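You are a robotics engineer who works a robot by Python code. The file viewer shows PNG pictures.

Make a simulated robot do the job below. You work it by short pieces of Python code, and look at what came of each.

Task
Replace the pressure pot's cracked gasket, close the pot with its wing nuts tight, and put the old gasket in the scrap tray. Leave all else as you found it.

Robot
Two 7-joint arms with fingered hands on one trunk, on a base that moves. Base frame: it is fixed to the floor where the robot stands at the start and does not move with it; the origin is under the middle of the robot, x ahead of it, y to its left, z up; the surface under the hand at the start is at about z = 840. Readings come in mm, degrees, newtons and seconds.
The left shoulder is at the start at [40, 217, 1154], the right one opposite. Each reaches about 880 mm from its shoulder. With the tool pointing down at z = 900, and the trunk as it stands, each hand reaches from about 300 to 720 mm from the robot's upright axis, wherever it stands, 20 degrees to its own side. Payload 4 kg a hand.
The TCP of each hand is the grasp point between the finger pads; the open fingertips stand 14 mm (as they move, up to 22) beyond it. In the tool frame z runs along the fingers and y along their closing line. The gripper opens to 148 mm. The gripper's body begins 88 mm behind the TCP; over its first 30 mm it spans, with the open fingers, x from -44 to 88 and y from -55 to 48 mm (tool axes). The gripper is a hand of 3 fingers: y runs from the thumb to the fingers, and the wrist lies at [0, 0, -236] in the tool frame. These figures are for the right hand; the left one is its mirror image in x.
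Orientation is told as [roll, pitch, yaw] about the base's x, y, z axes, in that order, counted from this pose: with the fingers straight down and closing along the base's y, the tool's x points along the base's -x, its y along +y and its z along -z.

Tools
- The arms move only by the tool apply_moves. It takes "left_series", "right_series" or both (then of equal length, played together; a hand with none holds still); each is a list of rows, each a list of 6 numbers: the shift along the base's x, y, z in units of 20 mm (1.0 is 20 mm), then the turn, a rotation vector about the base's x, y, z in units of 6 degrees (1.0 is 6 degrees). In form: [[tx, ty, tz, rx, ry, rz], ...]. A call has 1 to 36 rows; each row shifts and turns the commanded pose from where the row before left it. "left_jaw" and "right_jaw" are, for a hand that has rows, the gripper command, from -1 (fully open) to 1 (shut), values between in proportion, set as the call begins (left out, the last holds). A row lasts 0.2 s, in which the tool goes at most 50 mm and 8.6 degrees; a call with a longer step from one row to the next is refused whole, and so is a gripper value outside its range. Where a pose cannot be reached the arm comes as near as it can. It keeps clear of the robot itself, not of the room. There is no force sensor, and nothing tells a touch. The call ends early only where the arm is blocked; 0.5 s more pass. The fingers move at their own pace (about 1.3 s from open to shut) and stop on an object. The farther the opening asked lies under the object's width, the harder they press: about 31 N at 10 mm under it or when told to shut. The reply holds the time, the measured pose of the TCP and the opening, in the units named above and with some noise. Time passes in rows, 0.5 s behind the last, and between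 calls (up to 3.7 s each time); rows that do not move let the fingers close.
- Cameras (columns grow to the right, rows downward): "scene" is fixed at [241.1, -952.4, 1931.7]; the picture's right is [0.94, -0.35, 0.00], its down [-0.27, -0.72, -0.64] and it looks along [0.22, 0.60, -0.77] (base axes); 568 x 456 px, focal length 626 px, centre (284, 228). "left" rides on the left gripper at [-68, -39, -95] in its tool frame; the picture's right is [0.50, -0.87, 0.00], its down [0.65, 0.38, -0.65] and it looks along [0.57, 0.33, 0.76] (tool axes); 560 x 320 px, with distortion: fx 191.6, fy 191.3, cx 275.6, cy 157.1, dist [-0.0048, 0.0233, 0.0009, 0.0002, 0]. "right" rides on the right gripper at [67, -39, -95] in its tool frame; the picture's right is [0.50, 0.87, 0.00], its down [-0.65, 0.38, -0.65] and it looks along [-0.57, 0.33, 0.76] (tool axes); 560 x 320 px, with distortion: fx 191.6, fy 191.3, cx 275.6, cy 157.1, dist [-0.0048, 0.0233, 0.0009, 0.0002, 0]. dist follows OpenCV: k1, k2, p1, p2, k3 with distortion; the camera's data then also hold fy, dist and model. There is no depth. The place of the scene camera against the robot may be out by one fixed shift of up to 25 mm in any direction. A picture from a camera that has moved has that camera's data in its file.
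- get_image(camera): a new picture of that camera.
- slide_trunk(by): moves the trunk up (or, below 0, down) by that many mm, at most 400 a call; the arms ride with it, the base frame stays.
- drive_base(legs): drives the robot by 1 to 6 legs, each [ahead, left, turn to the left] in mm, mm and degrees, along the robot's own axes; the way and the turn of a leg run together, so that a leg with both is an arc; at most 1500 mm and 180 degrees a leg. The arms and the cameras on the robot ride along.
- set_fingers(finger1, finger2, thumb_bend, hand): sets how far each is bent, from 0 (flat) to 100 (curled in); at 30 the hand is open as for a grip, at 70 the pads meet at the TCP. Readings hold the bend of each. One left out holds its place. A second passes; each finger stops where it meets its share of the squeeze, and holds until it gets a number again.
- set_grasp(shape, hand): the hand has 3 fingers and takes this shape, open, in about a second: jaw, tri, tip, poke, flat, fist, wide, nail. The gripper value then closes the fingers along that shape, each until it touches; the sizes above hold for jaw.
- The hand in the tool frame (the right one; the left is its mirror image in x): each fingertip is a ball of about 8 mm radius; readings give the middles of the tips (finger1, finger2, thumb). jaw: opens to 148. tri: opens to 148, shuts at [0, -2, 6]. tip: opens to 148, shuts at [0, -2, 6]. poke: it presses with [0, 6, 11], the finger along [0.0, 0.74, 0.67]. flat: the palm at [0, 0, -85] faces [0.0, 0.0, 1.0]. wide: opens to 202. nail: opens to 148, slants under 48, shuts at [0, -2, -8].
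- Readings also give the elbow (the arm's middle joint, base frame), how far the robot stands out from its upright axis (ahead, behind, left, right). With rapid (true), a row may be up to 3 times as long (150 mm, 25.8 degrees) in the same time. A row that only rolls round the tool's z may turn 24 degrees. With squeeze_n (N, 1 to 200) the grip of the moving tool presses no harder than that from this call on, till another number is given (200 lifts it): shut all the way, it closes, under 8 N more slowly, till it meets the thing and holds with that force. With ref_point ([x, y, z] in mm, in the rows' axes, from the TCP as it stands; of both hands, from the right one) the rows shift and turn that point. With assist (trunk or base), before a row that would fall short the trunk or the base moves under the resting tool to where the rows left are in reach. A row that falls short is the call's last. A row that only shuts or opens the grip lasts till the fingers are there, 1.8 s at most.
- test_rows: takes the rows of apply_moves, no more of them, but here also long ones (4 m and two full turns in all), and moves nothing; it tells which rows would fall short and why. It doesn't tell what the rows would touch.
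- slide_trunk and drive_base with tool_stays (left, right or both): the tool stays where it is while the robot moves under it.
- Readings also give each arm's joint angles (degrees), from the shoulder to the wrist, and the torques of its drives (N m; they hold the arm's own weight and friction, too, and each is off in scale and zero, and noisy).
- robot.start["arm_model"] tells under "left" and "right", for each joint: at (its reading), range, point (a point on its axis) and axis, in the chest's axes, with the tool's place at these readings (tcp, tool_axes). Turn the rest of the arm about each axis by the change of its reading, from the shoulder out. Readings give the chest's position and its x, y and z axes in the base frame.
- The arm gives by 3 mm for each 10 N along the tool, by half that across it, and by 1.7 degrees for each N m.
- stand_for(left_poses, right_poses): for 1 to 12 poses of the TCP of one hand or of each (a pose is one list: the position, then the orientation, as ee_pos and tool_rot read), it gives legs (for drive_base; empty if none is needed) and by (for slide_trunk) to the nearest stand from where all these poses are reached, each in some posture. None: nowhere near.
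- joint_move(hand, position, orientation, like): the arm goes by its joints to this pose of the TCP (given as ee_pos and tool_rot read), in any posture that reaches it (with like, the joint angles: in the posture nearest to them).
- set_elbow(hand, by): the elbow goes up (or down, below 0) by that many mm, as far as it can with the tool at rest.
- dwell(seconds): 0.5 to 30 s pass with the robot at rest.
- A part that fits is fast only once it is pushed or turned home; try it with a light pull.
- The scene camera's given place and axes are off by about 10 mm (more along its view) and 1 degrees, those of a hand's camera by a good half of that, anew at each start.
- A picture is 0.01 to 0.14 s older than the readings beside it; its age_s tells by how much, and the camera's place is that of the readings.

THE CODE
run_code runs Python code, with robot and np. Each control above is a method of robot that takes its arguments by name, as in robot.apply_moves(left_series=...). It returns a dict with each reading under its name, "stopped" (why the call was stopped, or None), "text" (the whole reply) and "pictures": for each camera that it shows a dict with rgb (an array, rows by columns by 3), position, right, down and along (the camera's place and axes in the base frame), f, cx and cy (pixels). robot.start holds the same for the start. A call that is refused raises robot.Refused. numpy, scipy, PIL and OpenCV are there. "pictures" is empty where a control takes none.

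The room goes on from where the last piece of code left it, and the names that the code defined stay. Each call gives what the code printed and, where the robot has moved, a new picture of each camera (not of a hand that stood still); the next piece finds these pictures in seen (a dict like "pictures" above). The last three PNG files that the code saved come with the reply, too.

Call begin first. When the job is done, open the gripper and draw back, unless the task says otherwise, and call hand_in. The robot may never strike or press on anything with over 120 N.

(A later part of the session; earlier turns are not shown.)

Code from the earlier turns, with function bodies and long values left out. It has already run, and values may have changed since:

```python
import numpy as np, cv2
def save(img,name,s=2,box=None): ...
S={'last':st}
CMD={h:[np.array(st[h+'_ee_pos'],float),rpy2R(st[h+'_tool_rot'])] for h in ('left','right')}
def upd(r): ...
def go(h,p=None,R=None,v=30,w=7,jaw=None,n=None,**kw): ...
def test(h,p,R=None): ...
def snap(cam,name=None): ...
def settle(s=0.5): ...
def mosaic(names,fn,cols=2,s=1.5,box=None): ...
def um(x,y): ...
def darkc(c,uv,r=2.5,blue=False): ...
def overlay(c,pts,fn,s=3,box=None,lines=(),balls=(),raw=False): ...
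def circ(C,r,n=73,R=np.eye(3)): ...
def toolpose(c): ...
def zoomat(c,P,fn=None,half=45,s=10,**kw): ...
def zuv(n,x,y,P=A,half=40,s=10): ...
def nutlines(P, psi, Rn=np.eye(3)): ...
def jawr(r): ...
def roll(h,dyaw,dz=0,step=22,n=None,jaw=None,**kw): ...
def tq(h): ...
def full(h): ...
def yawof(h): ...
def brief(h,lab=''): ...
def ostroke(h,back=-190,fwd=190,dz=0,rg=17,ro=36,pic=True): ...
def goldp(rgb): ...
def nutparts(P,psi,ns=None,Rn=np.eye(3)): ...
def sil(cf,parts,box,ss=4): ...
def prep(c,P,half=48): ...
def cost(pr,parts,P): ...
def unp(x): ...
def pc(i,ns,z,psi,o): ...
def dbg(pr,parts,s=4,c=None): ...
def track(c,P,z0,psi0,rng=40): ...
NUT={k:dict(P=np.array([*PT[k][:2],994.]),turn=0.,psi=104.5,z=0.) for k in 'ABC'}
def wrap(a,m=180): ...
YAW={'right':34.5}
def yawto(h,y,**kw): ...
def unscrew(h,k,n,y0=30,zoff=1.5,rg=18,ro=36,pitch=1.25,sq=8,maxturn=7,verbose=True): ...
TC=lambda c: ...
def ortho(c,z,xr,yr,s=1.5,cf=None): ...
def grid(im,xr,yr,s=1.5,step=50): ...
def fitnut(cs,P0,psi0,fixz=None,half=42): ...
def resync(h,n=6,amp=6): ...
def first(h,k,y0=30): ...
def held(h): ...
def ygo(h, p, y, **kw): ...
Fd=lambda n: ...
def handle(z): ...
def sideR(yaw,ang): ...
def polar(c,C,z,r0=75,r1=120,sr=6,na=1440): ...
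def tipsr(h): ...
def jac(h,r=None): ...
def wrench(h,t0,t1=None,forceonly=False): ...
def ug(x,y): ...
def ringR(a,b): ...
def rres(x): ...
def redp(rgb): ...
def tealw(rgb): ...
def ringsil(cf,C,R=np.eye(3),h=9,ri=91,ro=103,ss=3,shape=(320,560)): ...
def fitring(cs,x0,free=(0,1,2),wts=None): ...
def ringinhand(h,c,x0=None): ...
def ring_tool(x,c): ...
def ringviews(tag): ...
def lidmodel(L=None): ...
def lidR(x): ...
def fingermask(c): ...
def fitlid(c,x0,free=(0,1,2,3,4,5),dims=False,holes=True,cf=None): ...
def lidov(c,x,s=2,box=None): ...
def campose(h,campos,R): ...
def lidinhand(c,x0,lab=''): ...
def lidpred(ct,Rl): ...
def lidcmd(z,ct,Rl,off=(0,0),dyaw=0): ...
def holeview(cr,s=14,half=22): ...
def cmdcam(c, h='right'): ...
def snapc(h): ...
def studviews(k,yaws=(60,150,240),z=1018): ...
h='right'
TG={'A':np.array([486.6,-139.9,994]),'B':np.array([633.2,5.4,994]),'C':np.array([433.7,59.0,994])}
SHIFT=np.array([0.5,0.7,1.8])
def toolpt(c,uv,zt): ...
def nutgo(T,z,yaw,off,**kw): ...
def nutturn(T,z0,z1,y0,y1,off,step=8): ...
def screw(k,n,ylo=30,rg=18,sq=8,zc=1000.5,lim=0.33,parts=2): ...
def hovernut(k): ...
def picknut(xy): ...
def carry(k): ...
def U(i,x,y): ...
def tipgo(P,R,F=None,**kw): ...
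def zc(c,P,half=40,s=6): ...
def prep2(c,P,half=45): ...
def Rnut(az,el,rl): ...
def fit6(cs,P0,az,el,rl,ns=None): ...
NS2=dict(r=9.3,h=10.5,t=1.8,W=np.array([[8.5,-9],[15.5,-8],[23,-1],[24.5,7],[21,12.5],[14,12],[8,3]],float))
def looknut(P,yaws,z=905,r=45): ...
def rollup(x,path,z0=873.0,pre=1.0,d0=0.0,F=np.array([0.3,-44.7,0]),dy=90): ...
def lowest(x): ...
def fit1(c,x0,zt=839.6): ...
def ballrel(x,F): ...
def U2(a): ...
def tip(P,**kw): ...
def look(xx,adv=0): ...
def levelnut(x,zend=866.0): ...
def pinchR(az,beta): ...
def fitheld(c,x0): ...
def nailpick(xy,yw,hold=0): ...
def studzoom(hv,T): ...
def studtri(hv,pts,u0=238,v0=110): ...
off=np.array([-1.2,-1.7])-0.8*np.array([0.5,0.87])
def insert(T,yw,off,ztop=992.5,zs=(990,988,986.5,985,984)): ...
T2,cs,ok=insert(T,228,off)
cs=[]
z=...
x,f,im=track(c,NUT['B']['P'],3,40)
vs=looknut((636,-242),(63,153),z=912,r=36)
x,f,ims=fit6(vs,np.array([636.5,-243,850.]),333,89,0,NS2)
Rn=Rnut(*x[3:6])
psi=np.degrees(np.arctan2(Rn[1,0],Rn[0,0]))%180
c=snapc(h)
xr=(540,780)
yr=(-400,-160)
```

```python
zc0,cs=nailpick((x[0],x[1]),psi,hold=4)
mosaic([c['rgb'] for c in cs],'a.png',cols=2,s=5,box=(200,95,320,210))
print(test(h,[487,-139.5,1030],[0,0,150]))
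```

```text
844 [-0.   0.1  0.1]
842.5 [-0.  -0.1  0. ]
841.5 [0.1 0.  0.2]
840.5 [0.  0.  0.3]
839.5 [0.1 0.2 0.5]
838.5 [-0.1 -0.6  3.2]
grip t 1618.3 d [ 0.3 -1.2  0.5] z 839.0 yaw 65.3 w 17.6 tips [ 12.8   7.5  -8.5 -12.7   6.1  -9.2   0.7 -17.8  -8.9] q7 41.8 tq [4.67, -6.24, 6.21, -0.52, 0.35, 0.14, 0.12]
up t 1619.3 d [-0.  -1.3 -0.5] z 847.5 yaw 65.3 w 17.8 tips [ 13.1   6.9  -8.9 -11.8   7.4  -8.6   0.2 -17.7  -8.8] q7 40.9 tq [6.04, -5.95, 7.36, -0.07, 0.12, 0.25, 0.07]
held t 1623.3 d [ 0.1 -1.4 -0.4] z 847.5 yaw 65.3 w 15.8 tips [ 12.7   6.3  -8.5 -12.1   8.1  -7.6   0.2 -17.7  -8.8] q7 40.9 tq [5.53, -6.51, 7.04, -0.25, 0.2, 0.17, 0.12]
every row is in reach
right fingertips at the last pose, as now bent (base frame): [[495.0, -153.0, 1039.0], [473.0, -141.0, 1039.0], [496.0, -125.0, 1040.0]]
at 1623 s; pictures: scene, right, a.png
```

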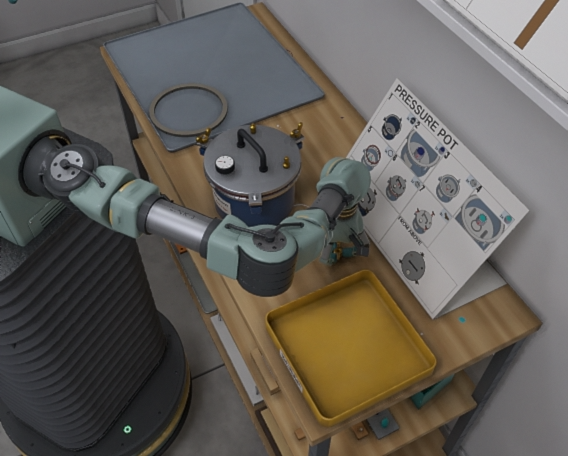

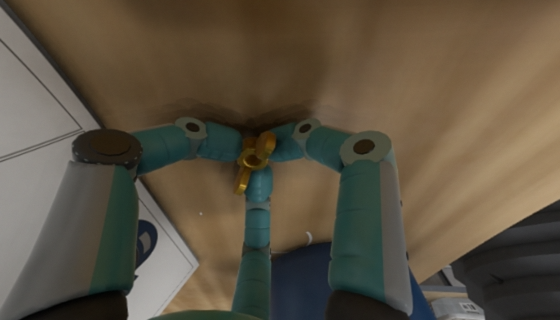

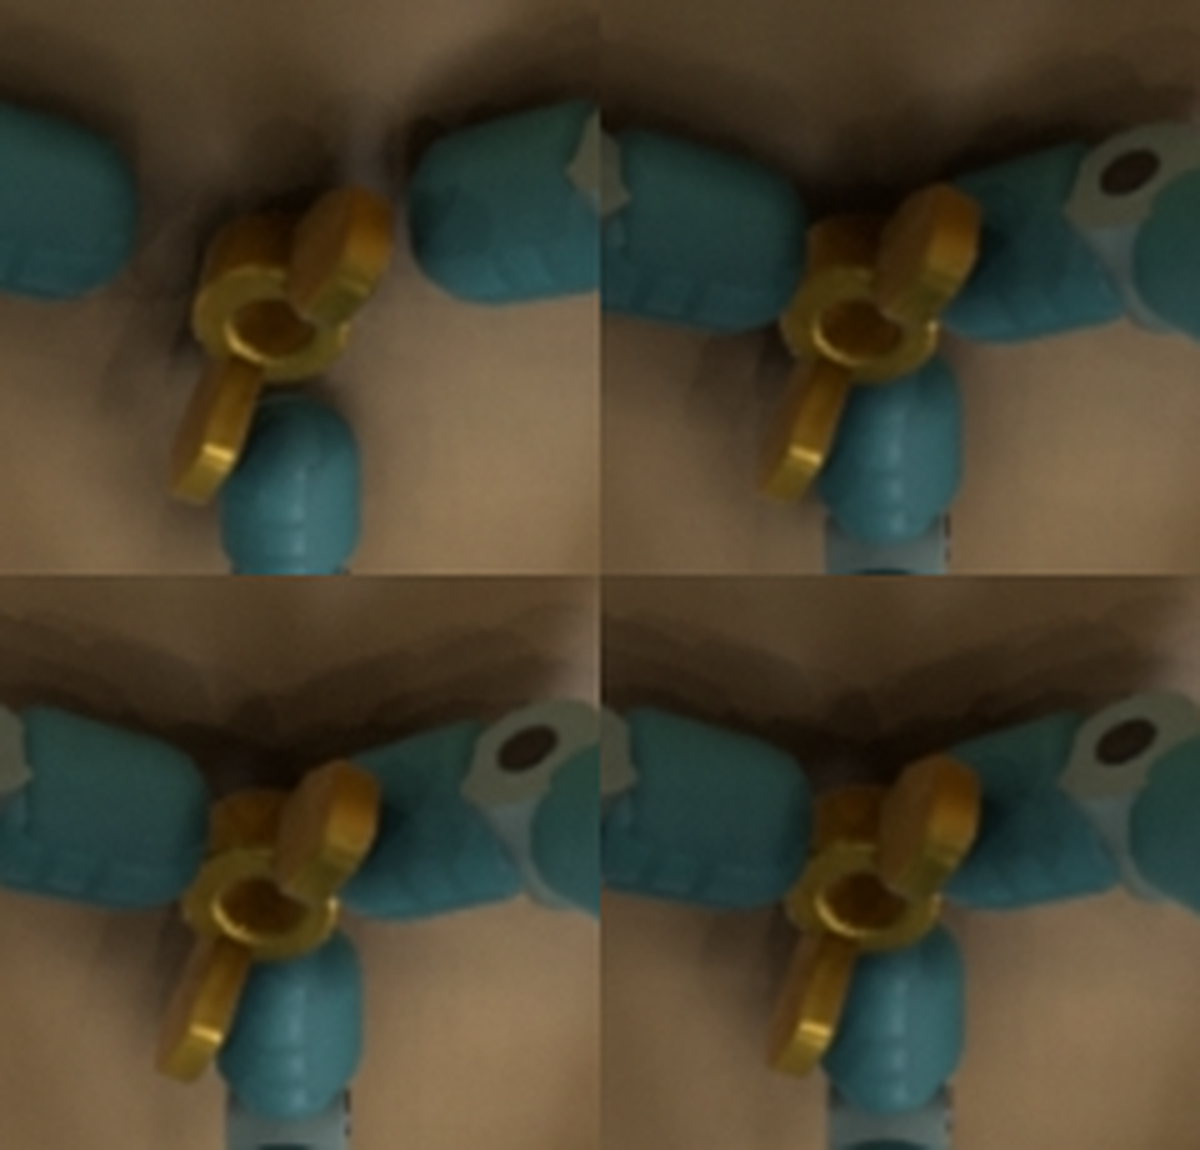

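```python
settle(6); c5=snapc(h); brief(h)
def gcen(c):
    g=goldp(c['rgb'][125:205,228:285]); yy,xx_=np.mgrid[125:205,228:285]; return np.round([(g*xx_).sum()/g.sum(),(g*yy).sum()/g.sum(),g.sum()],2).tolist()
print([gcen(c) for c in cs[2:]+[c5]])
mosaic([cs[2]['rgb'],cs[3]['rgb'],c5['rgb']],'a.png',cols=3,s=7,box=(222,122,292,205))
```

```text
t 1629.3 d [ 0.1 -1.4 -0.4] z 847.5 yaw 65.3 w 15.7 tips [ 12.7   6.3  -8.5 -12.7   6.6  -7.8   0.1 -17.1  -7.9] q7 40.9 tq [5.6, -6.38, 7.06, -0.31, 0.2, 0.16, 0.11]
[[253.44, 154.09, 1378.72], [253.61, 153.98, 1351.38], [253.03, 153.27, 1340.74]]
at 1629 s; pictures: scene, a.png
```

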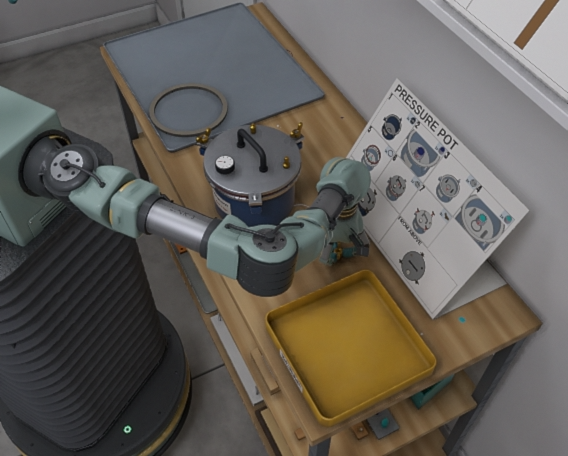

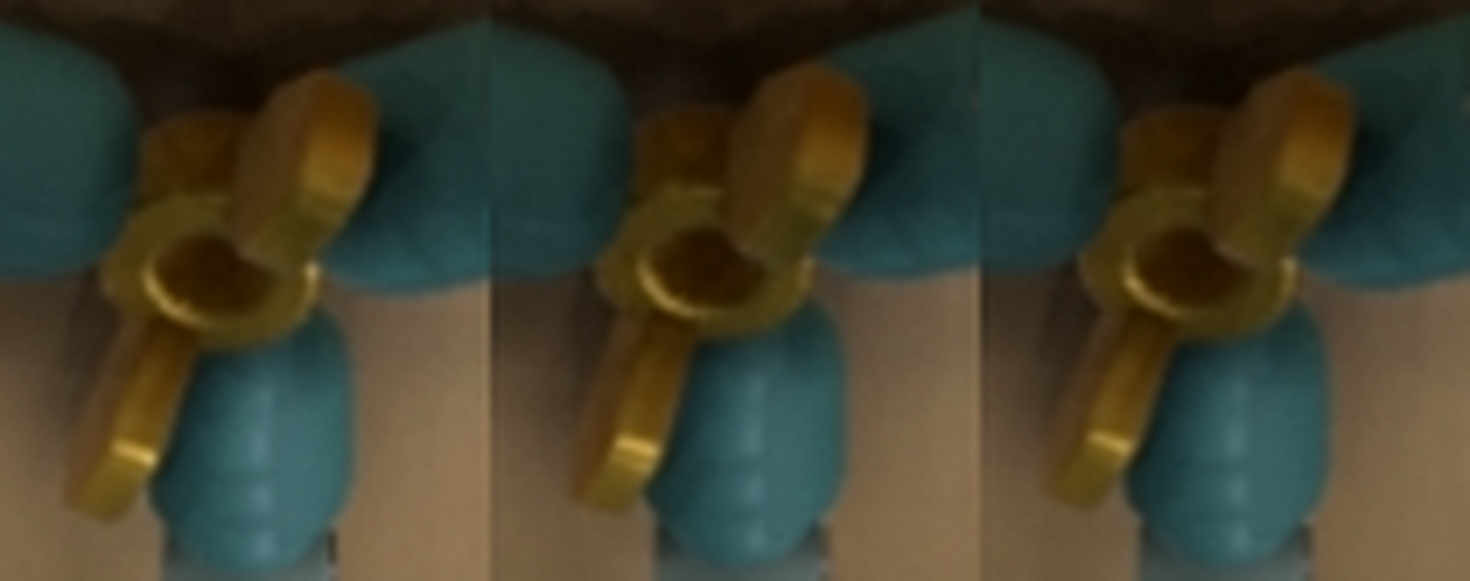

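```python
go(h,[*CMD[h][0][:2],1030],v=20); T=TG['A']+SHIFT
ygo(h,[T[0],T[1],1030],138,v=20,w=6); go(h,[T[0],T[1],1018],v=5); settle(); brief(h); hv=[snapc(h)]
yawto(h,228,step=12); settle(); brief(h); hv.append(snapc(h)); print(S['last']['right_elbow'],S['last']['right_joint angles'])
studzoom(hv,T)
```

```text
t 1636.5 d [ 0.1 -0.1 -0.2] z 1018.0 yaw 138.0 w 16.7 tips [ 12.7   6.3  -8.5 -11.7   7.3  -8.9   0.2 -17.   -8.5] q7 -15.2 tq [5.22, -5.99, 5.84, -1.48, 0.2, 0.16, 0.11]
 t 1639.2 d [-0.1 -1.5 -0.7] z 1018.0 yaw -132.0 w 17.1 tips [ 13.1   6.5  -9.2 -12.3   7.   -8.7   0.1 -17.5  -9.1] q7 -105.2 tq [4.98, -4.86, 5.79, -1.53, 0.26, 0.16, 0.16]
[426.3, -398.0, 1165.7] [108.1, 89.5, -85.2, 130.9, -125.4, 136.0, -105.2]
238 110 [297.5 269.6]
238 110 [297.5 269.6]
at 1639 s; pictures: scene, right, a.png
```

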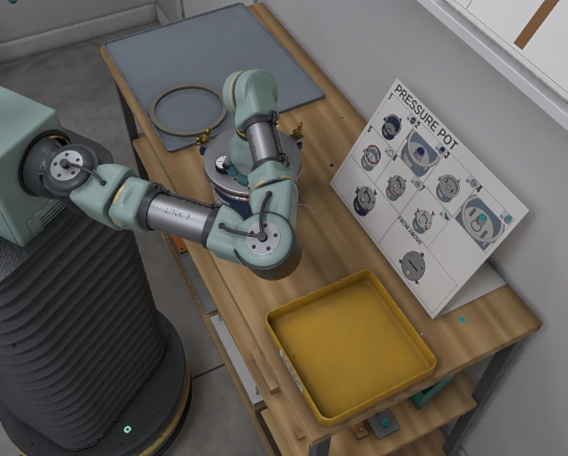

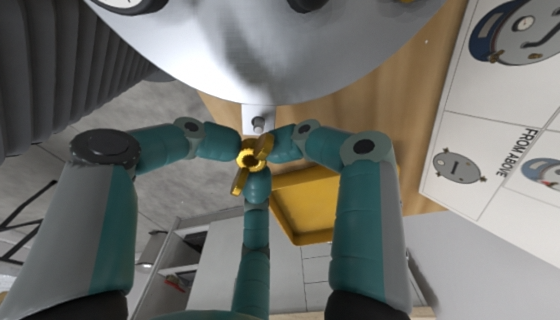

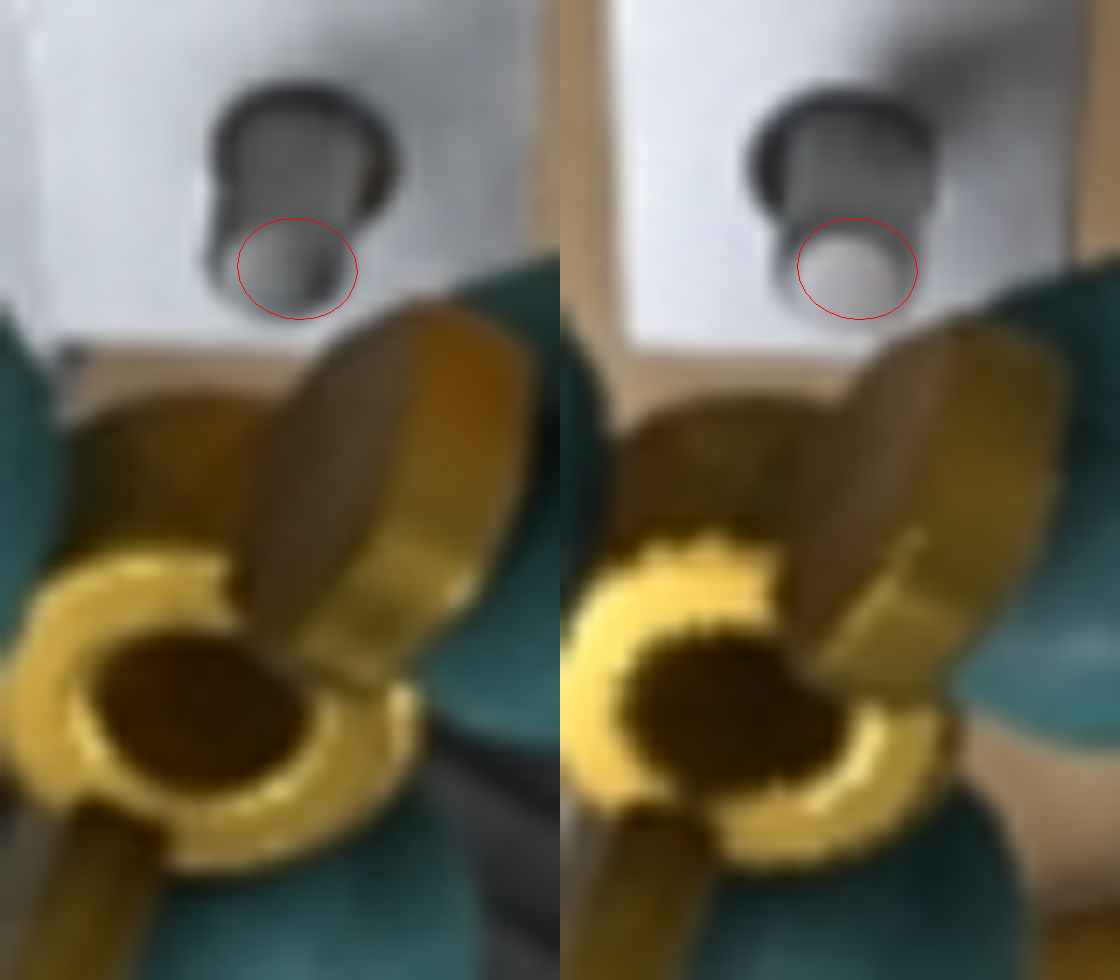

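```python
m,p3=studtri(hv,[(286,263),(289,270)])
o=toolpt(hv[1],(238+183/14-.5,110+708/14-.5),-11.0); print(o)
T=np.r_[(m[:2]+p3[:2])/2,0]; off=o[:2].copy()
T2,cs,ok=insert(T,228,off); print(T2,ok)
mosaic([c['rgb'] for c in cs],'a.png',cols=4,s=4,box=(210,115,300,205))
```

```text
[ 488.2 -138.9  994.5]
   [ 486.9 -138.5  994.5]
[ 487.1 -138.8  993.5] [0.5 0.5]
[ -1.2  -2.6 -11. ]
top [-0.3 -1.8  3.3]
  search 0.7 0 [-3.3 -0.7  1.7]
  search 0.7 60 [-2.7  0.2  0.2]
[-2.5 -1.9  3.1] t 1644.4 d [-0.9 -1.3  1.5] z 990.0 yaw -132.0 w 16.9 tips [ 11.9   7.8  -8.5 -13.5   6.3  -8.6   0.1 -17.5  -9.1] q7 -101.8 tq [4.59, -4.73, 5.8, -1.49, -0.27, -0.45, 0.17]
[ 487.7 -138.2    0. ] True
at 1644 s; pictures: scene, right, a.png
```

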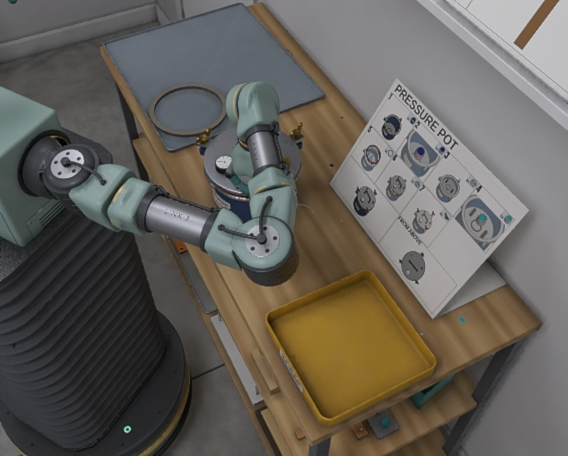

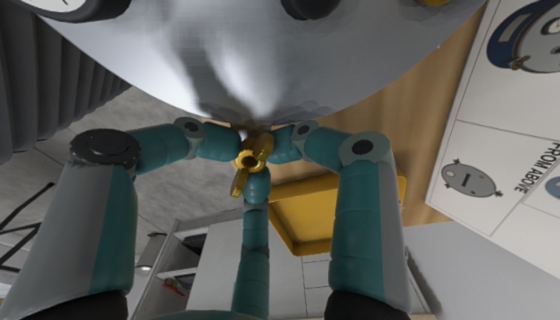

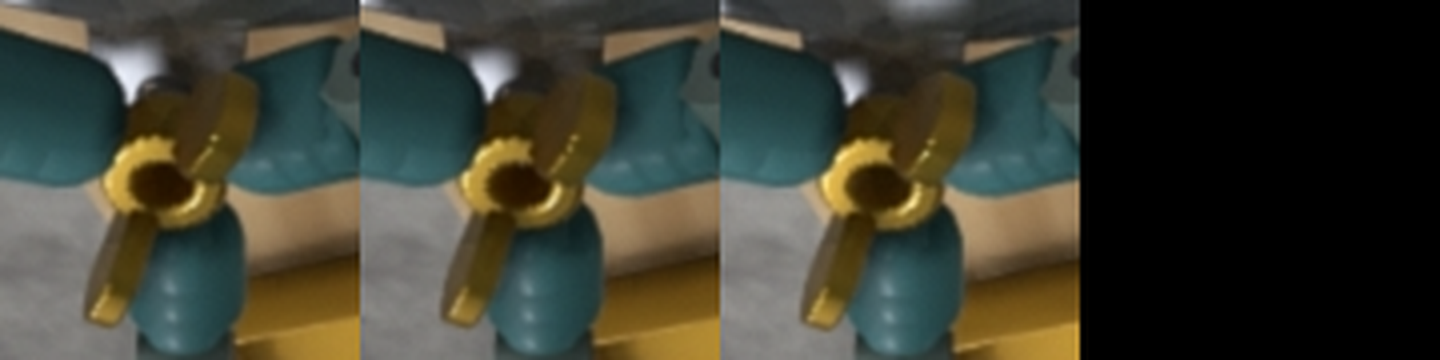

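```python
Tq=T2.copy(); z=990; cs=[]
# free-air baseline from the hover just above
t0=np.array([5.3,-5.2,6.0,-1.4,0.24,0.16,0.15])
for i in range(9):
    F=wrench(h,t0,forceonly=True)
    d=np.clip(F[:2]*0.35,-0.8,0.8); Tq[:2]+=d
    if F[2]<2.5: z-=1.5
    nutgo(Tq,z,228,off,n=1); settle(); cs.append(snapc(h)); print(F,'->',Tq[:2],z,tq(h))
    if z<=984.5 or np.linalg.norm(Tq[:2]-T[:2])>2.5: break
print(wrench(h,t0,forceonly=True))
mosaic([c['rgb'] for c in cs],'a.png',cols=5,s=3,box=(210,115,300,205))
```

```text
[-2.5 -1.4  3.6] -> [ 486.9 -138.7] 990 [ 4.9 -3.8  6.  -1.3  0.1  0.   0.1]
[-0.6  0.1  1.3] -> [ 486.7 -138.6] 988.5 [ 4.9 -3.6  6.1 -1.5 -0.1 -0.1  0.1]
[-1.7  1.   1.2] -> [ 486.1 -138.3] 987.0 [ 4.6 -4.8  6.  -1.9 -0.1 -0.3  0.2]
[-1.9 -1.1  2.5] -> [ 485.4 -138.7] 985.5 [ 4.6 -4.1  5.8 -1.3  0.2  0.   0.1]
[-0.5 -0.   1.9] -> [ 485.2 -138.7] 984.0 [ 4.2 -3.7  5.1 -0.9  0.3  0.2  0.1]
[0.4 0.1 4. ]
at 1649 s; pictures: scene, right, a.png
```

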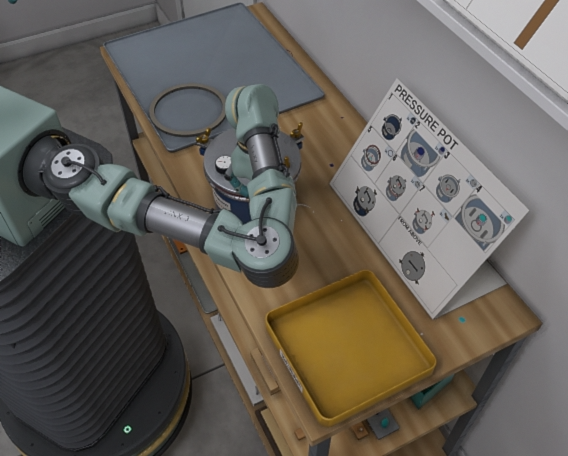

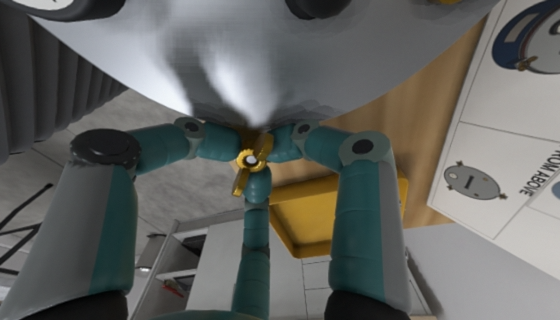

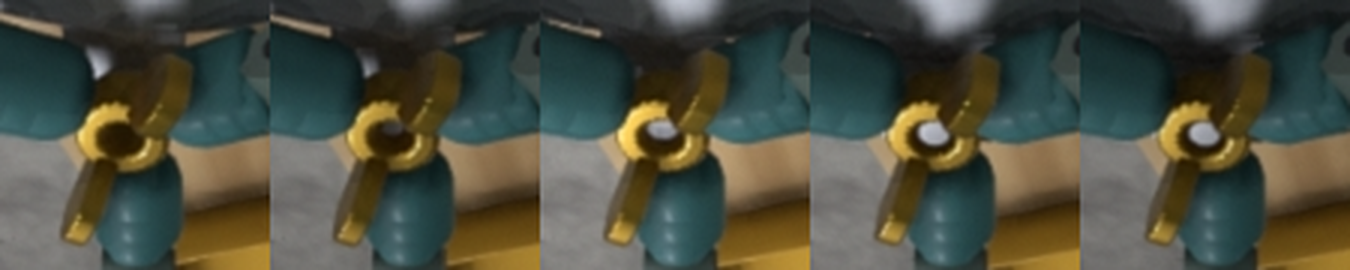

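```python
nutturn(Tq,984.3,984.2,228,195,off); brief(h)
go(h,jaw=1-2*38/148,n=1); go(h,n=1); PA=np.array([486.6,-139.2,994.]); go(h,[*PA[:2],1050],v=8)
r=upd(robot.set_grasp(shape='jaw',hand='right')); go(h,jaw=jawr(36),n=1,squeeze_n=8); go(h,n=2)
go(h,[*PA[:2],1001],v=8); brief(h); c=snap(h)
NUT['A']=dict(P=PA,turn=-33.,psi=197.,z=3.5)
x,f,im=track(c,PA,3.5,197); print(x,f); NUT['A']['psi']=x[1]; save(im,'b.png',1)
if f<260: screw('A',4,zc=1000)
```

```text
t 1650.8 d [ 1.  -0.8  0.3] z 984.2 yaw -165.0 w 16.9 tips [ 14.1   6.5  -9.4 -12.6   6.8  -8.7  -0.8 -17.4  -9. ] q7 -68.0 tq [3.27, -2.18, 5.11, -0.58, 0.43, 0.62, 0.19]
 t 1660.8 d [ 1.1 -1.2 -0.5] z 1001.0 yaw -165.0 w 55.0 tips [ 30.7  18.9   6.1 -31.4  18.3   6.1  -0.2 -35.8   6.2] q7 -69.9 tq [4.41, -2.96, 5.58, -1.02, 0.32, 0.05, 0.16]
[  4.3 197.8   0.8] 111.43353103192256
turn t 1665.0 d [ 0.3 -1.  -1.1] z 1000.0 yaw 113.9 w 21.3 tips [ 15.5   9.2   6.9 -16.2   9.2   6.    1.  -18.4   5.6] q7 11.5 tq [4.92, -2.83, 6.48, -1.77, -0.2, -0.4, 0.19]
turn t 1666.9 d [ 0.5 -1.2 -0.4] z 1000.0 yaw 30.0 w 20.7 tips [ 15.5   9.2   6.9 -14.8   9.3   5.7   1.  -18.4   5.6] q7 95.7 tq [4.64, -0.75, 6.09, -1.49, -0.37, 0.19, 0.19]
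   nut A turns -0.56 z 0.2 psi 30 (hand 30) lat -0.0 cost 130
turn t 1674.6 d [ 0.1 -1.4  0.7] z 1000.0 yaw 120.2 w 19.2 tips [ 15.6   9.6   6.1 -16.1   9.3   6.    0.1 -18.1   5.6] q7 5.2 tq [4.82, 1.24, 6.3, -1.52, -0.21, -0.29, 0.2]
turn t 1676.4 d [0.6 1.2 0. ] z 1000.0 yaw 30.0 w 19.7 tips [ 15.6   9.6   6.1 -15.8   9.2   6.3   0.1 -18.1   5.6] q7 95.5 tq [4.64, 3.6, 6.1, -1.83, -0.13, 0.23, 0.19]
   nut A turns -1.05 z 2.8 psi 31 (hand 30) lat -0.7 cost 113
turn t 1683.4 d [ 0.1 -2.3 -0.1] z 1000.0 yaw 120.7 w 20.4 tips [ 15.8   9.6   6.3 -15.9   8.9   6.    0.1 -19.7   6.1] q7 5.3 tq [4.6, 4.93, 6.24, -1.95, -0.18, -0.29, 0.19]
turn t 1685.3 d [ 1.1  0.1 -0.7] z 1000.0 yaw 30.0 w 20.1 tips [ 15.8   9.6   6.3 -15.2   9.    5.9  -0.2 -17.5   6.5] q7 95.9 tq [4.46, 7.31, 5.98, -1.51, -0.2, 0.11, 0.18]
   nut A turns -1.55 z 2.2 psi 32 (hand 30) lat -1.3 cost 118
turn t 1694.0 d [ 0.5 -1.6  0. ] z 1000.0 yaw 120.8 w 20.5 tips [ 13.8   7.1   4.7 -13.9  10.9   4.9   0.  -16.5   4.8] q7 5.1 tq [4.77, 6.47, 6.1, -1.69, 0.17, -0.15, 0.18]
turn t 1695.9 d [-0.2  0.1 -0.2] z 1000.0 yaw 30.0 w 19.3 tips [ 13.7   7.9   5.5 -14.3  11.6   6.3   0.  -16.5   4.8] q7 95.8 tq [4.49, 7.85, 5.93, -1.98, -0.3, 0.02, 0.19]
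   nut A turns -2.03 z -0.2 psi 40 (hand 30) lat -0.3 cost 107
at 1697 s; pictures: scene, right, b.png, a.png
```

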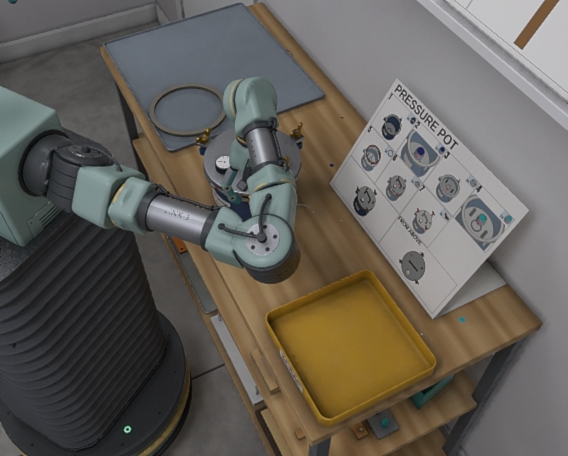

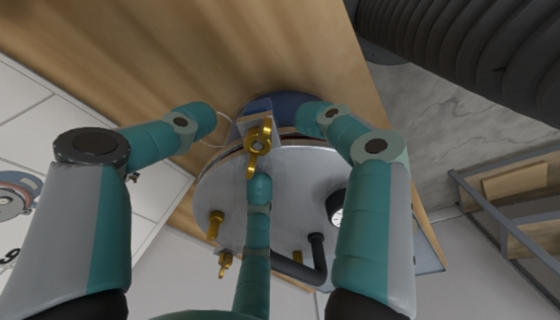

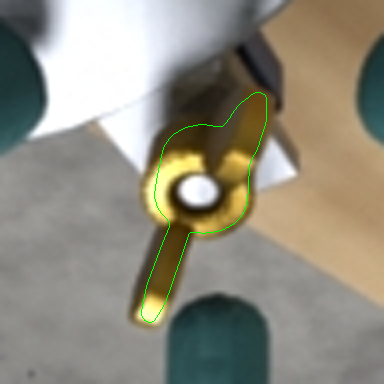

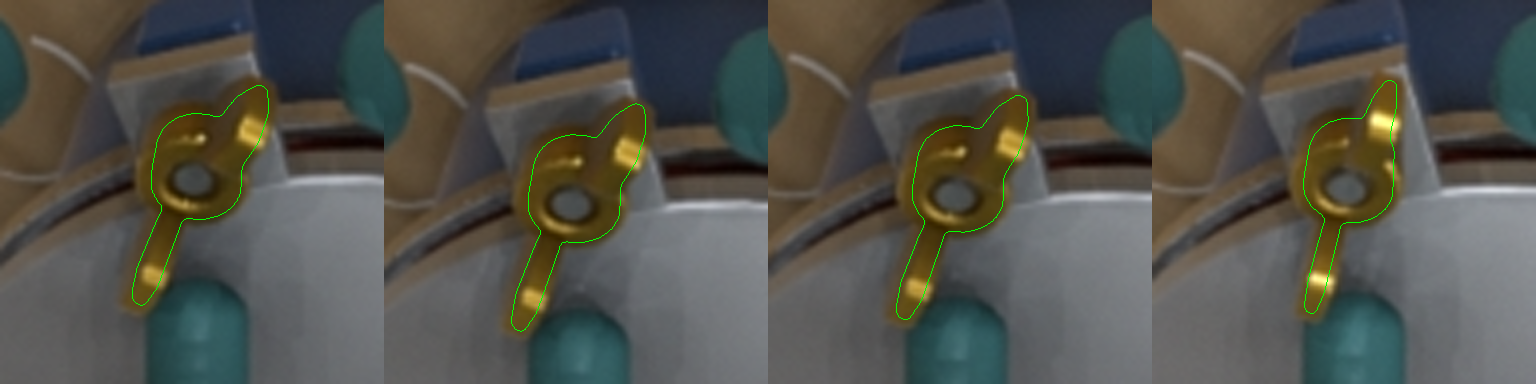

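```python
print(S['last']['right_joint angles'],S['last']['right_elbow'])
def screw2(k,n,ylo=30,rg=17.5,sq=12,zc=1000,lim=0.27,step=30,v=10):
    h='right'; N=NUT[k]; ims=[]; stop=False
    for i in range(n):
        y=N['psi']+180*np.floor((ylo+215-N['psi'])/180)
        if y<ylo+36: y+=180
        yawto(h,y)
        go(h,[*N['P'][:2],zc],n=1,jaw=jawr(rg),squeeze_n=sq); go(h,n=1)
        log=[]
        while YAW[h]>ylo+1:
            r=yawto(h,max(ylo,YAW[h]-step),step=v); t7=tq(h)[6]; log.append((round(float(YAW[h])),t7,round(float(wrap(yawof(h)-YAW[h],360)),1)))
            if r['stopped'] or t7>lim: stop=True; break
        print(log); brief(h,'end')
        amt=YAW[h]-y
        go(h,jaw=jawr(36),n=1); c=snap(h); x,f,im=track(c,N['P'],0.5,YAW[h]+12); ims.append(im)
        N['turn']+=amt+wrap(x[1]-(N['psi']+amt)); N['psi']=x[1]; N['z']=x[0]
        print('   nut',k,'turns %.2f z %.1f psi %.0f (hand %.0f) lat %.1f cost %.0f'%(N['turn']/360,x[0],x[1],YAW[h],x[2],f))
        if stop or f>300 or abs(x[2])>3.5: break
    mosaic(ims,'a.png',cols=4,s=1); return stop
screw2('A',3)
```

```text
[55.9, 90.4, -37.0, 132.0, -124.4, 130.8, 95.7] [420.5, -405.6, 1165.2]
[(190, np.float64(0.19), 0.0), (160, np.float64(0.16), 0.0), (130, np.float64(0.18), -0.0), (100, np.float64(0.2), -0.0), (70, np.float64(0.2), 0.0), (40, np.float64(0.12), 0.0), (30, np.float64(0.2), 0.0)]
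end t 1710.1 d [-0.3  0.2  0.9] z 1000.0 yaw 30.0 w 18.5 tips [ 14.9   8.8   6.  -14.3  10.9   5.6   0.1 -16.    6.6] q7 96.1 tq [4.57, 9.32, 6.07, -1.55, 0.03, -0.04, 0.2]
   nut A turns -2.53 z -0.9 psi 41 (hand 30) lat -0.7 cost 89
[(191, np.float64(0.18), 0.0), (161, np.float64(0.19), 0.0), (131, np.float64(0.19), -0.0), (101, np.float64(0.2), -0.0), (71, np.float64(0.13), 0.0), (41, np.float64(0.19), 0.0), (30, np.float64(0.19), 0.0)]
end t 1724.5 d [ 0.5  0.3 -0.2] z 1000.0 yaw 30.0 w 17.7 tips [ 14.4   9.2   6.9 -13.4  12.2   7.    0.2 -16.    6.1] q7 96.2 tq [4.54, 11.19, 5.92, -2.02, -0.12, -0.09, 0.19]
   nut A turns -3.02 z 0.7 psi 42 (hand 30) lat -1.9 cost 99
[(192, np.float64(0.2), 0.0), (162, np.float64(0.23), 0.0), (132, np.float64(0.25), -0.0), (102, np.float64(0.3), -0.0)]
end t 1735.0 d [ 0.  -1.5  1.9] z 1000.0 yaw 102.4 w 19.3 tips [ 13.2   7.8   5.7 -10.6  14.5   5.2   0.4 -16.6   6.3] q7 23.9 tq [5.2, 9.96, 6.72, -2.21, -0.41, -0.58, 0.3]
   nut A turns -3.27 z -0.5 psi 133 (hand 102) lat 0.1 cost 87
at 1736 s; pictures: scene, right, a.png
```

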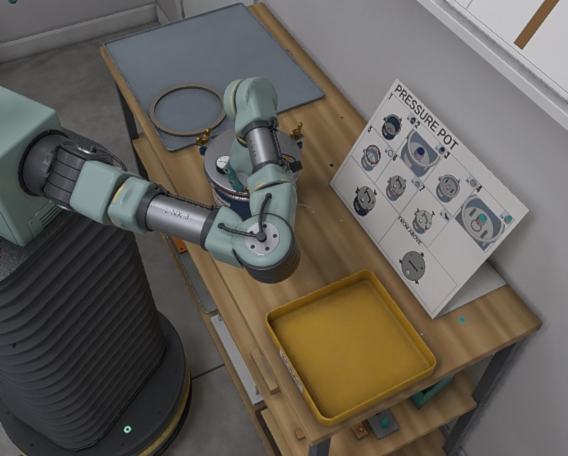

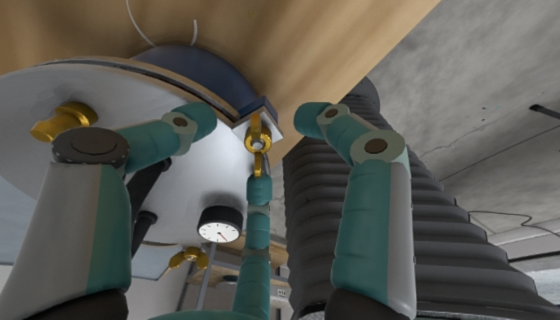

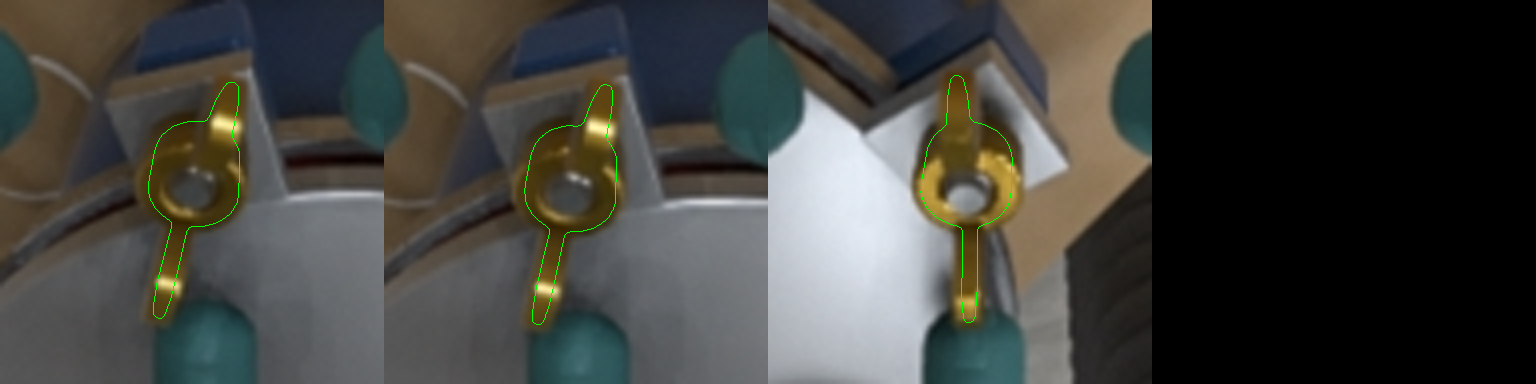

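```python
print(S['last']['right_joint angles'],S['last']['right_elbow'])
def tonut(k,y=None):
    N=NUT[k]; go(h,[*CMD[h][0][:2],1072],v=15); 
    y=N['psi']+180*np.floor((245-N['psi'])/180) if y is None else y
    r=ygo(h,[*N['P'][:2],1072],y,v=25); print(r['right_joint angles'],r['right_elbow']); go(h,[*N['P'][:2],1015],v=15); go(h,[*N['P'][:2],1001],v=6); brief(h)
    c=snap(h); x,f,im=track(c,N['P'],1,N['psi']); print('at',k,x,f); N['psi']=x[1]; return f
f=tonut('B')
if f<250: screw2('B',4)
```

```text
[39.5, 90.7, -20.9, 131.9, -123.8, 129.8, 23.8] [424.3, -404.1, 1168.4]
[111.0, 58.8, -93.2, 89.1, -128.2, 132.7, -103.6] [514.7, -236.7, 1233.2]
 t 1745.4 d [0.6 0.1 0.1] z 1001.0 yaw -143.8 w 56.3 tips [ 30.4  17.7   6.3 -31.   18.1   6.4  -0.7 -36.    5.5] q7 -96.1 tq [12.33, -2.28, 7.24, -0.41, 0.27, 0.07, 0.17]
at B [ 2.3 37.5 -0. ] 138.52877461258592
[(188, np.float64(0.2), 0.0), (158, np.float64(0.18), 0.0), (128, np.float64(0.21), 0.0), (98, np.float64(0.18), -0.0), (68, np.float64(0.18), 0.0), (38, np.float64(0.19), 0.0), (30, np.float64(0.18), 0.0)]
end t 1756.6 d [-0.3  1.  -0.2] z 1000.0 yaw 30.0 w 17.8 tips [ 14.2   8.9   5.  -13.8  11.    5.5   0.3 -17.3   5.2] q7 81.8 tq [12.49, 0.56, 7.03, 0.04, -0.06, 0.17, 0.18]
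   nut B turns -2.53 z 1.8 psi 41 (hand 30) lat -0.8 cost 103
[(191, np.float64(0.2), 0.0), (161, np.float64(0.13), 0.0), (131, np.float64(0.18), 0.0), (101, np.float64(0.2), -0.0), (71, np.float64(0.12), 0.0), (41, np.float64(0.2), 0.0), (30, np.float64(0.2), 0.0)]
end t 1774.1 d [ 0.5  0.5 -0.7] z 1000.0 yaw 30.0 w 18.4 tips [ 13.9   8.9   4.6 -13.8  13.7   6.   -1.  -16.1   6.2] q7 82.9 tq [12.4, 0.49, 6.87, -0.59, -0.26, 0.01, 0.2]
   nut B turns -3.02 z 0.3 psi 45 (hand 30) lat -1.7 cost 115
[(195, np.float64(0.21), 0.0), (165, np.float64(0.25), 0.0), (135, np.float64(0.3), 0.0)]
end t 1784.6 d [-0.9 -3.3 -1.7] z 1000.0 yaw 135.3 w 19.8 tips [ 14.9   7.6   4.6 -14.   10.    5.5   0.  -18.    5.8] q7 -15.1 tq [13.33, -5.01, 8.58, -1.13, -0.08, -0.87, 0.3]
   nut B turns -3.22 z -1.3 psi 153 (hand 135) lat 0.1 cost 92
at 1786 s; pictures: scene, right, a.png
```

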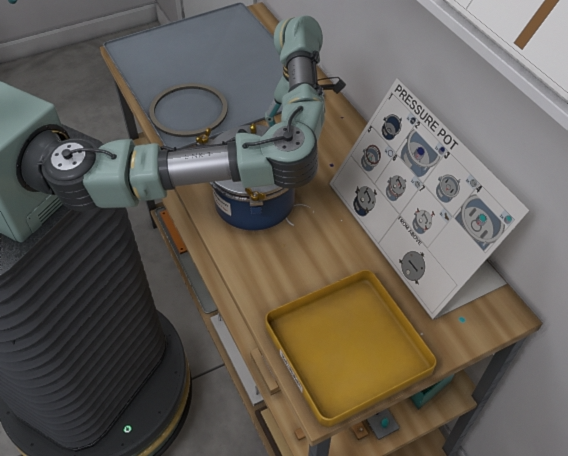

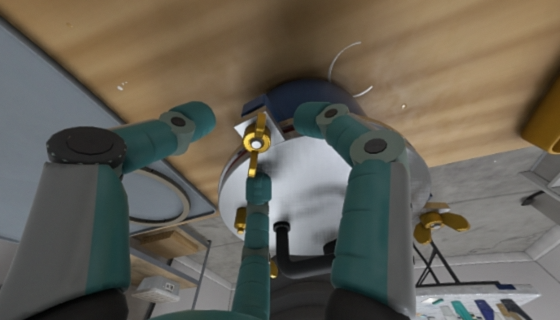

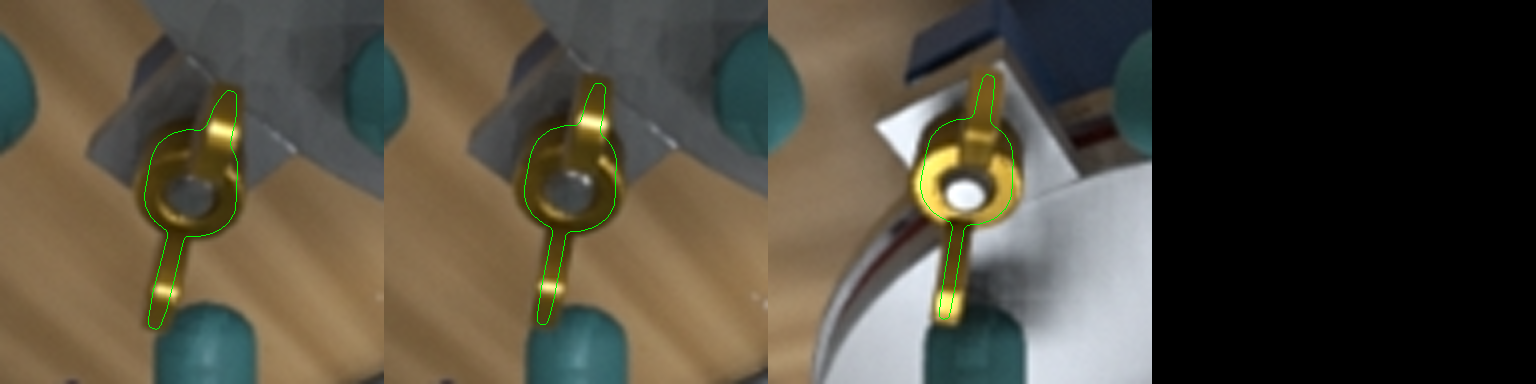

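```python
f=tonut('C')
if f<250: screw2('C',4)
```

```text
[111.1, 52.1, -85.1, 124.0, -110.7, 124.8, -53.4] [519.0, -197.1, 1250.3]
 t 1793.2 d [-0.1 -0.7 -1. ] z 1001.0 yaw -145.6 w 57.6 tips [ 30.9  19.    6.8 -31.3  17.5   5.3  -0.7 -37.6   5.5] q7 -47.0 tq [11.23, -1.64, 5.84, -1.42, 0.15, 0.06, 0.12]
at C [ 2.5 35.1  0.6] 146.05746161211565
[(185, np.float64(0.2), 0.0), (155, np.float64(0.19), 0.0), (125, np.float64(0.19), 0.0), (95, np.float64(0.19), -0.0), (65, np.float64(0.2), 0.0), (35, np.float64(0.19), 0.0), (30, np.float64(0.17), 0.0)]
end t 1804.0 d [-1.1  1.   0. ] z 1000.0 yaw 30.0 w 21.4 tips [ 11.7   7.3   4.3 -12.4   7.    4.9  -0.5 -15.8   4.2] q7 124.7 tq [12.06, 1.42, 6.11, -1.37, -0.37, -0.13, 0.17]
   nut C turns -2.57 z 0.7 psi 32 (hand 30) lat -0.4 cost 122
[(182, np.float64(0.2), 0.0), (152, np.float64(0.19), 0.0), (122, np.float64(0.19), 0.0), (92, np.float64(0.19), -0.0), (62, np.float64(0.18), 0.0), (32, np.float64(0.21), 0.0), (30, np.float64(0.14), 0.0)]
end t 1818.3 d [-0.5  0.3 -0.2] z 1000.0 yaw 30.0 w 19.9 tips [ 12.7   8.4   5.1 -12.4   8.9   4.6  -0.6 -15.8   4.8] q7 125.5 tq [12.42, 1.46, 5.88, -1.56, -0.23, 0.1, 0.14]
   nut C turns -3.06 z -0.6 psi 35 (hand 30) lat 0.1 cost 114
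[(185, np.float64(0.23), 0.0), (155, np.float64(0.24), 0.0), (125, np.float64(0.31), 0.0)]
end t 1828.9 d [-0.3 -1.1  0. ] z 1000.0 yaw 124.6 w 18.4 tips [ 14.    8.1   6.  -11.7  13.8   5.3   0.2 -18.2   6.4] q7 39.1 tq [12.24, -2.6, 7.2, -2.51, -0.75, -0.81, 0.31]
   nut C turns -3.22 z -2.3 psi 159 (hand 125) lat 0.3 cost 85
at 1830 s; pictures: scene, right, a.png
```

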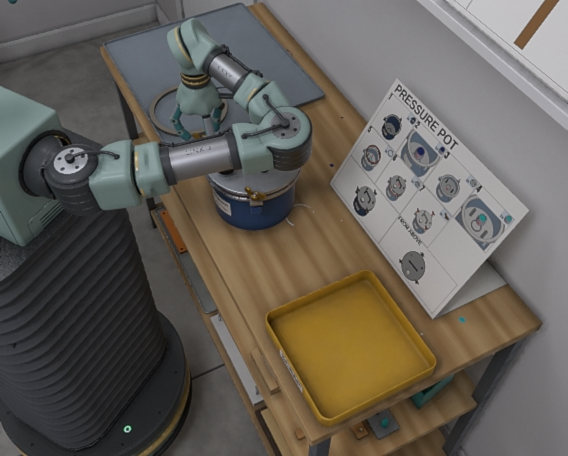

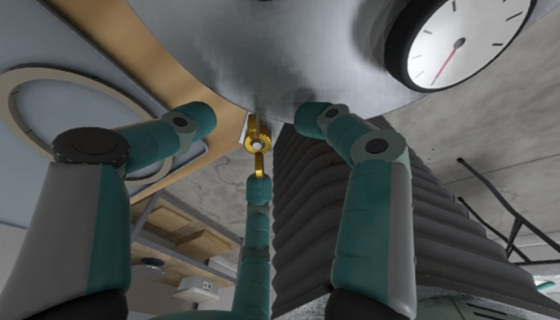

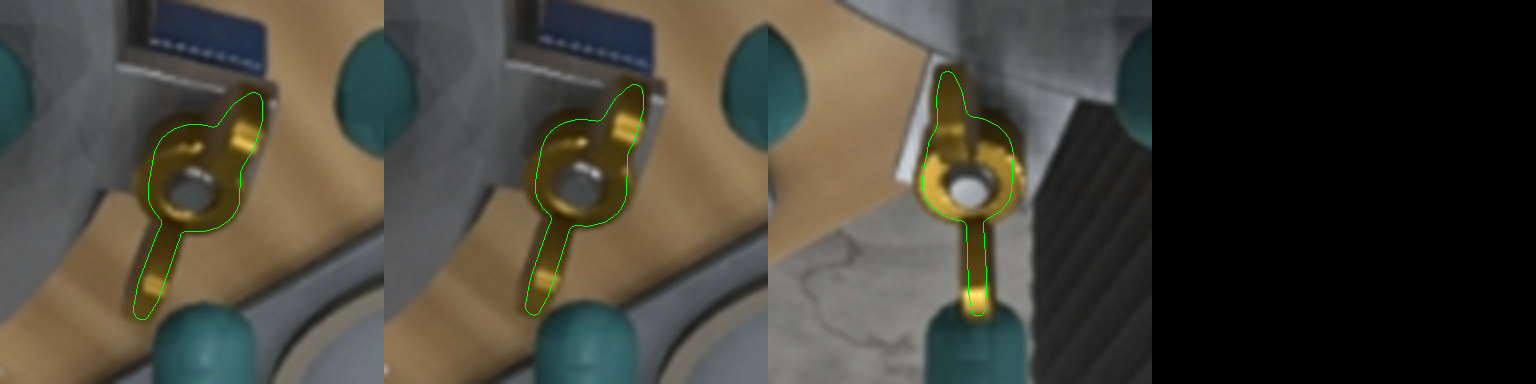

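```python
OFFT=np.array([10.7,-6.2])
def tighten(k,psi_end,tlim,base=180,step=7,zc=1002):
    N=NUT[k]; T=N['P']; psi=N['psi']%180; psi+=180 if psi<40 else 0
    y=psi-93+12+base
    go(h,[*CMD[h][0][:2],1035],v=10,jaw=jawr(24.7),squeeze_n=45); yawto(h,y,step=16)
    nutgo(T,1035,y,OFFT,v=10); t0=tq(h); nutgo(T,1015,y,OFFT,v=8); nutgo(T,zc,y,OFFT,v=4); F=wrench(h,t0,forceonly=True); brief(h,str(F)); cs=[snapc(h)]
    if F[2]>5: print('blocked'); return cs
    while y-base+93>psi_end-14:
        r=nutturn(T,zc,zc,y,y-step,OFFT,step=3.5); y-=step; t7=tq(h)[6]
        print('  nominal psi %.0f tq7 %.2f dyaw %.1f'%(y-base+93,t7,wrap(yawof(h)-y,360)),np.array(r['right_fingertips'])[:,:2].ravel(),wrench(h,t0,forceonly=True))
        if r['stopped'] or t7>tlim: break
    cs.append(snapc(h))
    nutturn(T,zc,zc,y,y+22,OFFT,step=5); y+=22; cs.append(snapc(h))
    nutgo(T,1030,y,OFFT,v=8); go(h,[*T[:2],1030],jaw=jawr(36)); go(h,[*T[:2],1008],v=8); c=snap(h)
    x,f,im=track(c,T,-0.5,y-22-base+93+10); N['turn']+=wrap(x[1]-N['psi']); N['psi']=x[1]%180
    print('nut',k,'psi %.0f z %.1f cost %.0f turns %.2f'%(N['psi'],x[0],f,N['turn']/360)); save(im,'b.png',1)
    mosaic([c['rgb'] for c in cs],'a.png',cols=3,s=4,box=(200,75,320,195)); return cs
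cs=tighten('C',100,0.5)
```

```text
[ 0.2 -0.7  1.2] t 1837.0 d [ 1.4 -0.   1. ] z 1002.0 yaw -102.3 w 32.1 tips [ 21.6  11.4   5.9 -20.4  11.1   6.6  -0.1 -23.    6.1] q7 -90.8 tq [10.75, -2.81, 5.95, -1.38, 0.17, 0.08, 0.17]
  nominal psi 164 tq7 0.16 dyaw 0.0 [ 21.6  11.4 -20.4  11.1  -0.1 -23. ] [ 0.2 -0.2  0.8]
  nominal psi 157 tq7 0.23 dyaw 0.0 [ 21.6  13.5 -20.4  11.1  -0.1 -23. ] [-0.1 -3.2  0.5]
  nominal psi 150 tq7 0.31 dyaw 0.0 [ 22.4  12.  -20.4  11.1   0.6 -25.1] [-1.1 -3.2  0.4]
  nominal psi 143 tq7 0.35 dyaw 0.0 [ 22.4  12.  -20.4  11.1   0.1 -25. ] [-0.7 -1.7  0.6]
  nominal psi 136 tq7 0.37 dyaw 0.0 [ 22.   12.7 -20.4  11.1   0.1 -25. ] [-1.7 -0.2 -0.1]
  nominal psi 129 tq7 0.38 dyaw 0.0 [ 22.   12.7 -20.4  11.1   0.1 -25. ] [-1.1  0.4 -2.9]
  nominal psi 122 tq7 0.38 dyaw 0.0 [ 22.   11.4 -20.4  11.1   0.1 -25. ] [-0.5  0.5 -0.8]
  nominal psi 115 tq7 0.43 dyaw 0.0 [ 22.   11.4 -20.4  11.1   0.1 -25. ] [-0.7  0.8 -2.1]
  nominal psi 108 tq7 0.47 dyaw 0.0 [ 22.   11.4 -20.4  11.1   0.4 -23. ] [-0.6  1.4 -2.2]
  nominal psi 101 tq7 0.47 dyaw 0.0 [ 22.   13.1 -20.4  11.1   0.4 -23. ] [-1.2  0.8 -0.7]
  nominal psi 94 tq7 0.52 dyaw 0.0 [ 21.9  12.  -20.4  11.1   0.2 -24.9] [-1.4  0.  -0.5]
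nut C psi 100 z -0.7 cost 135 turns -3.38
at 1853 s; pictures: scene, right, b.png, a.png
```

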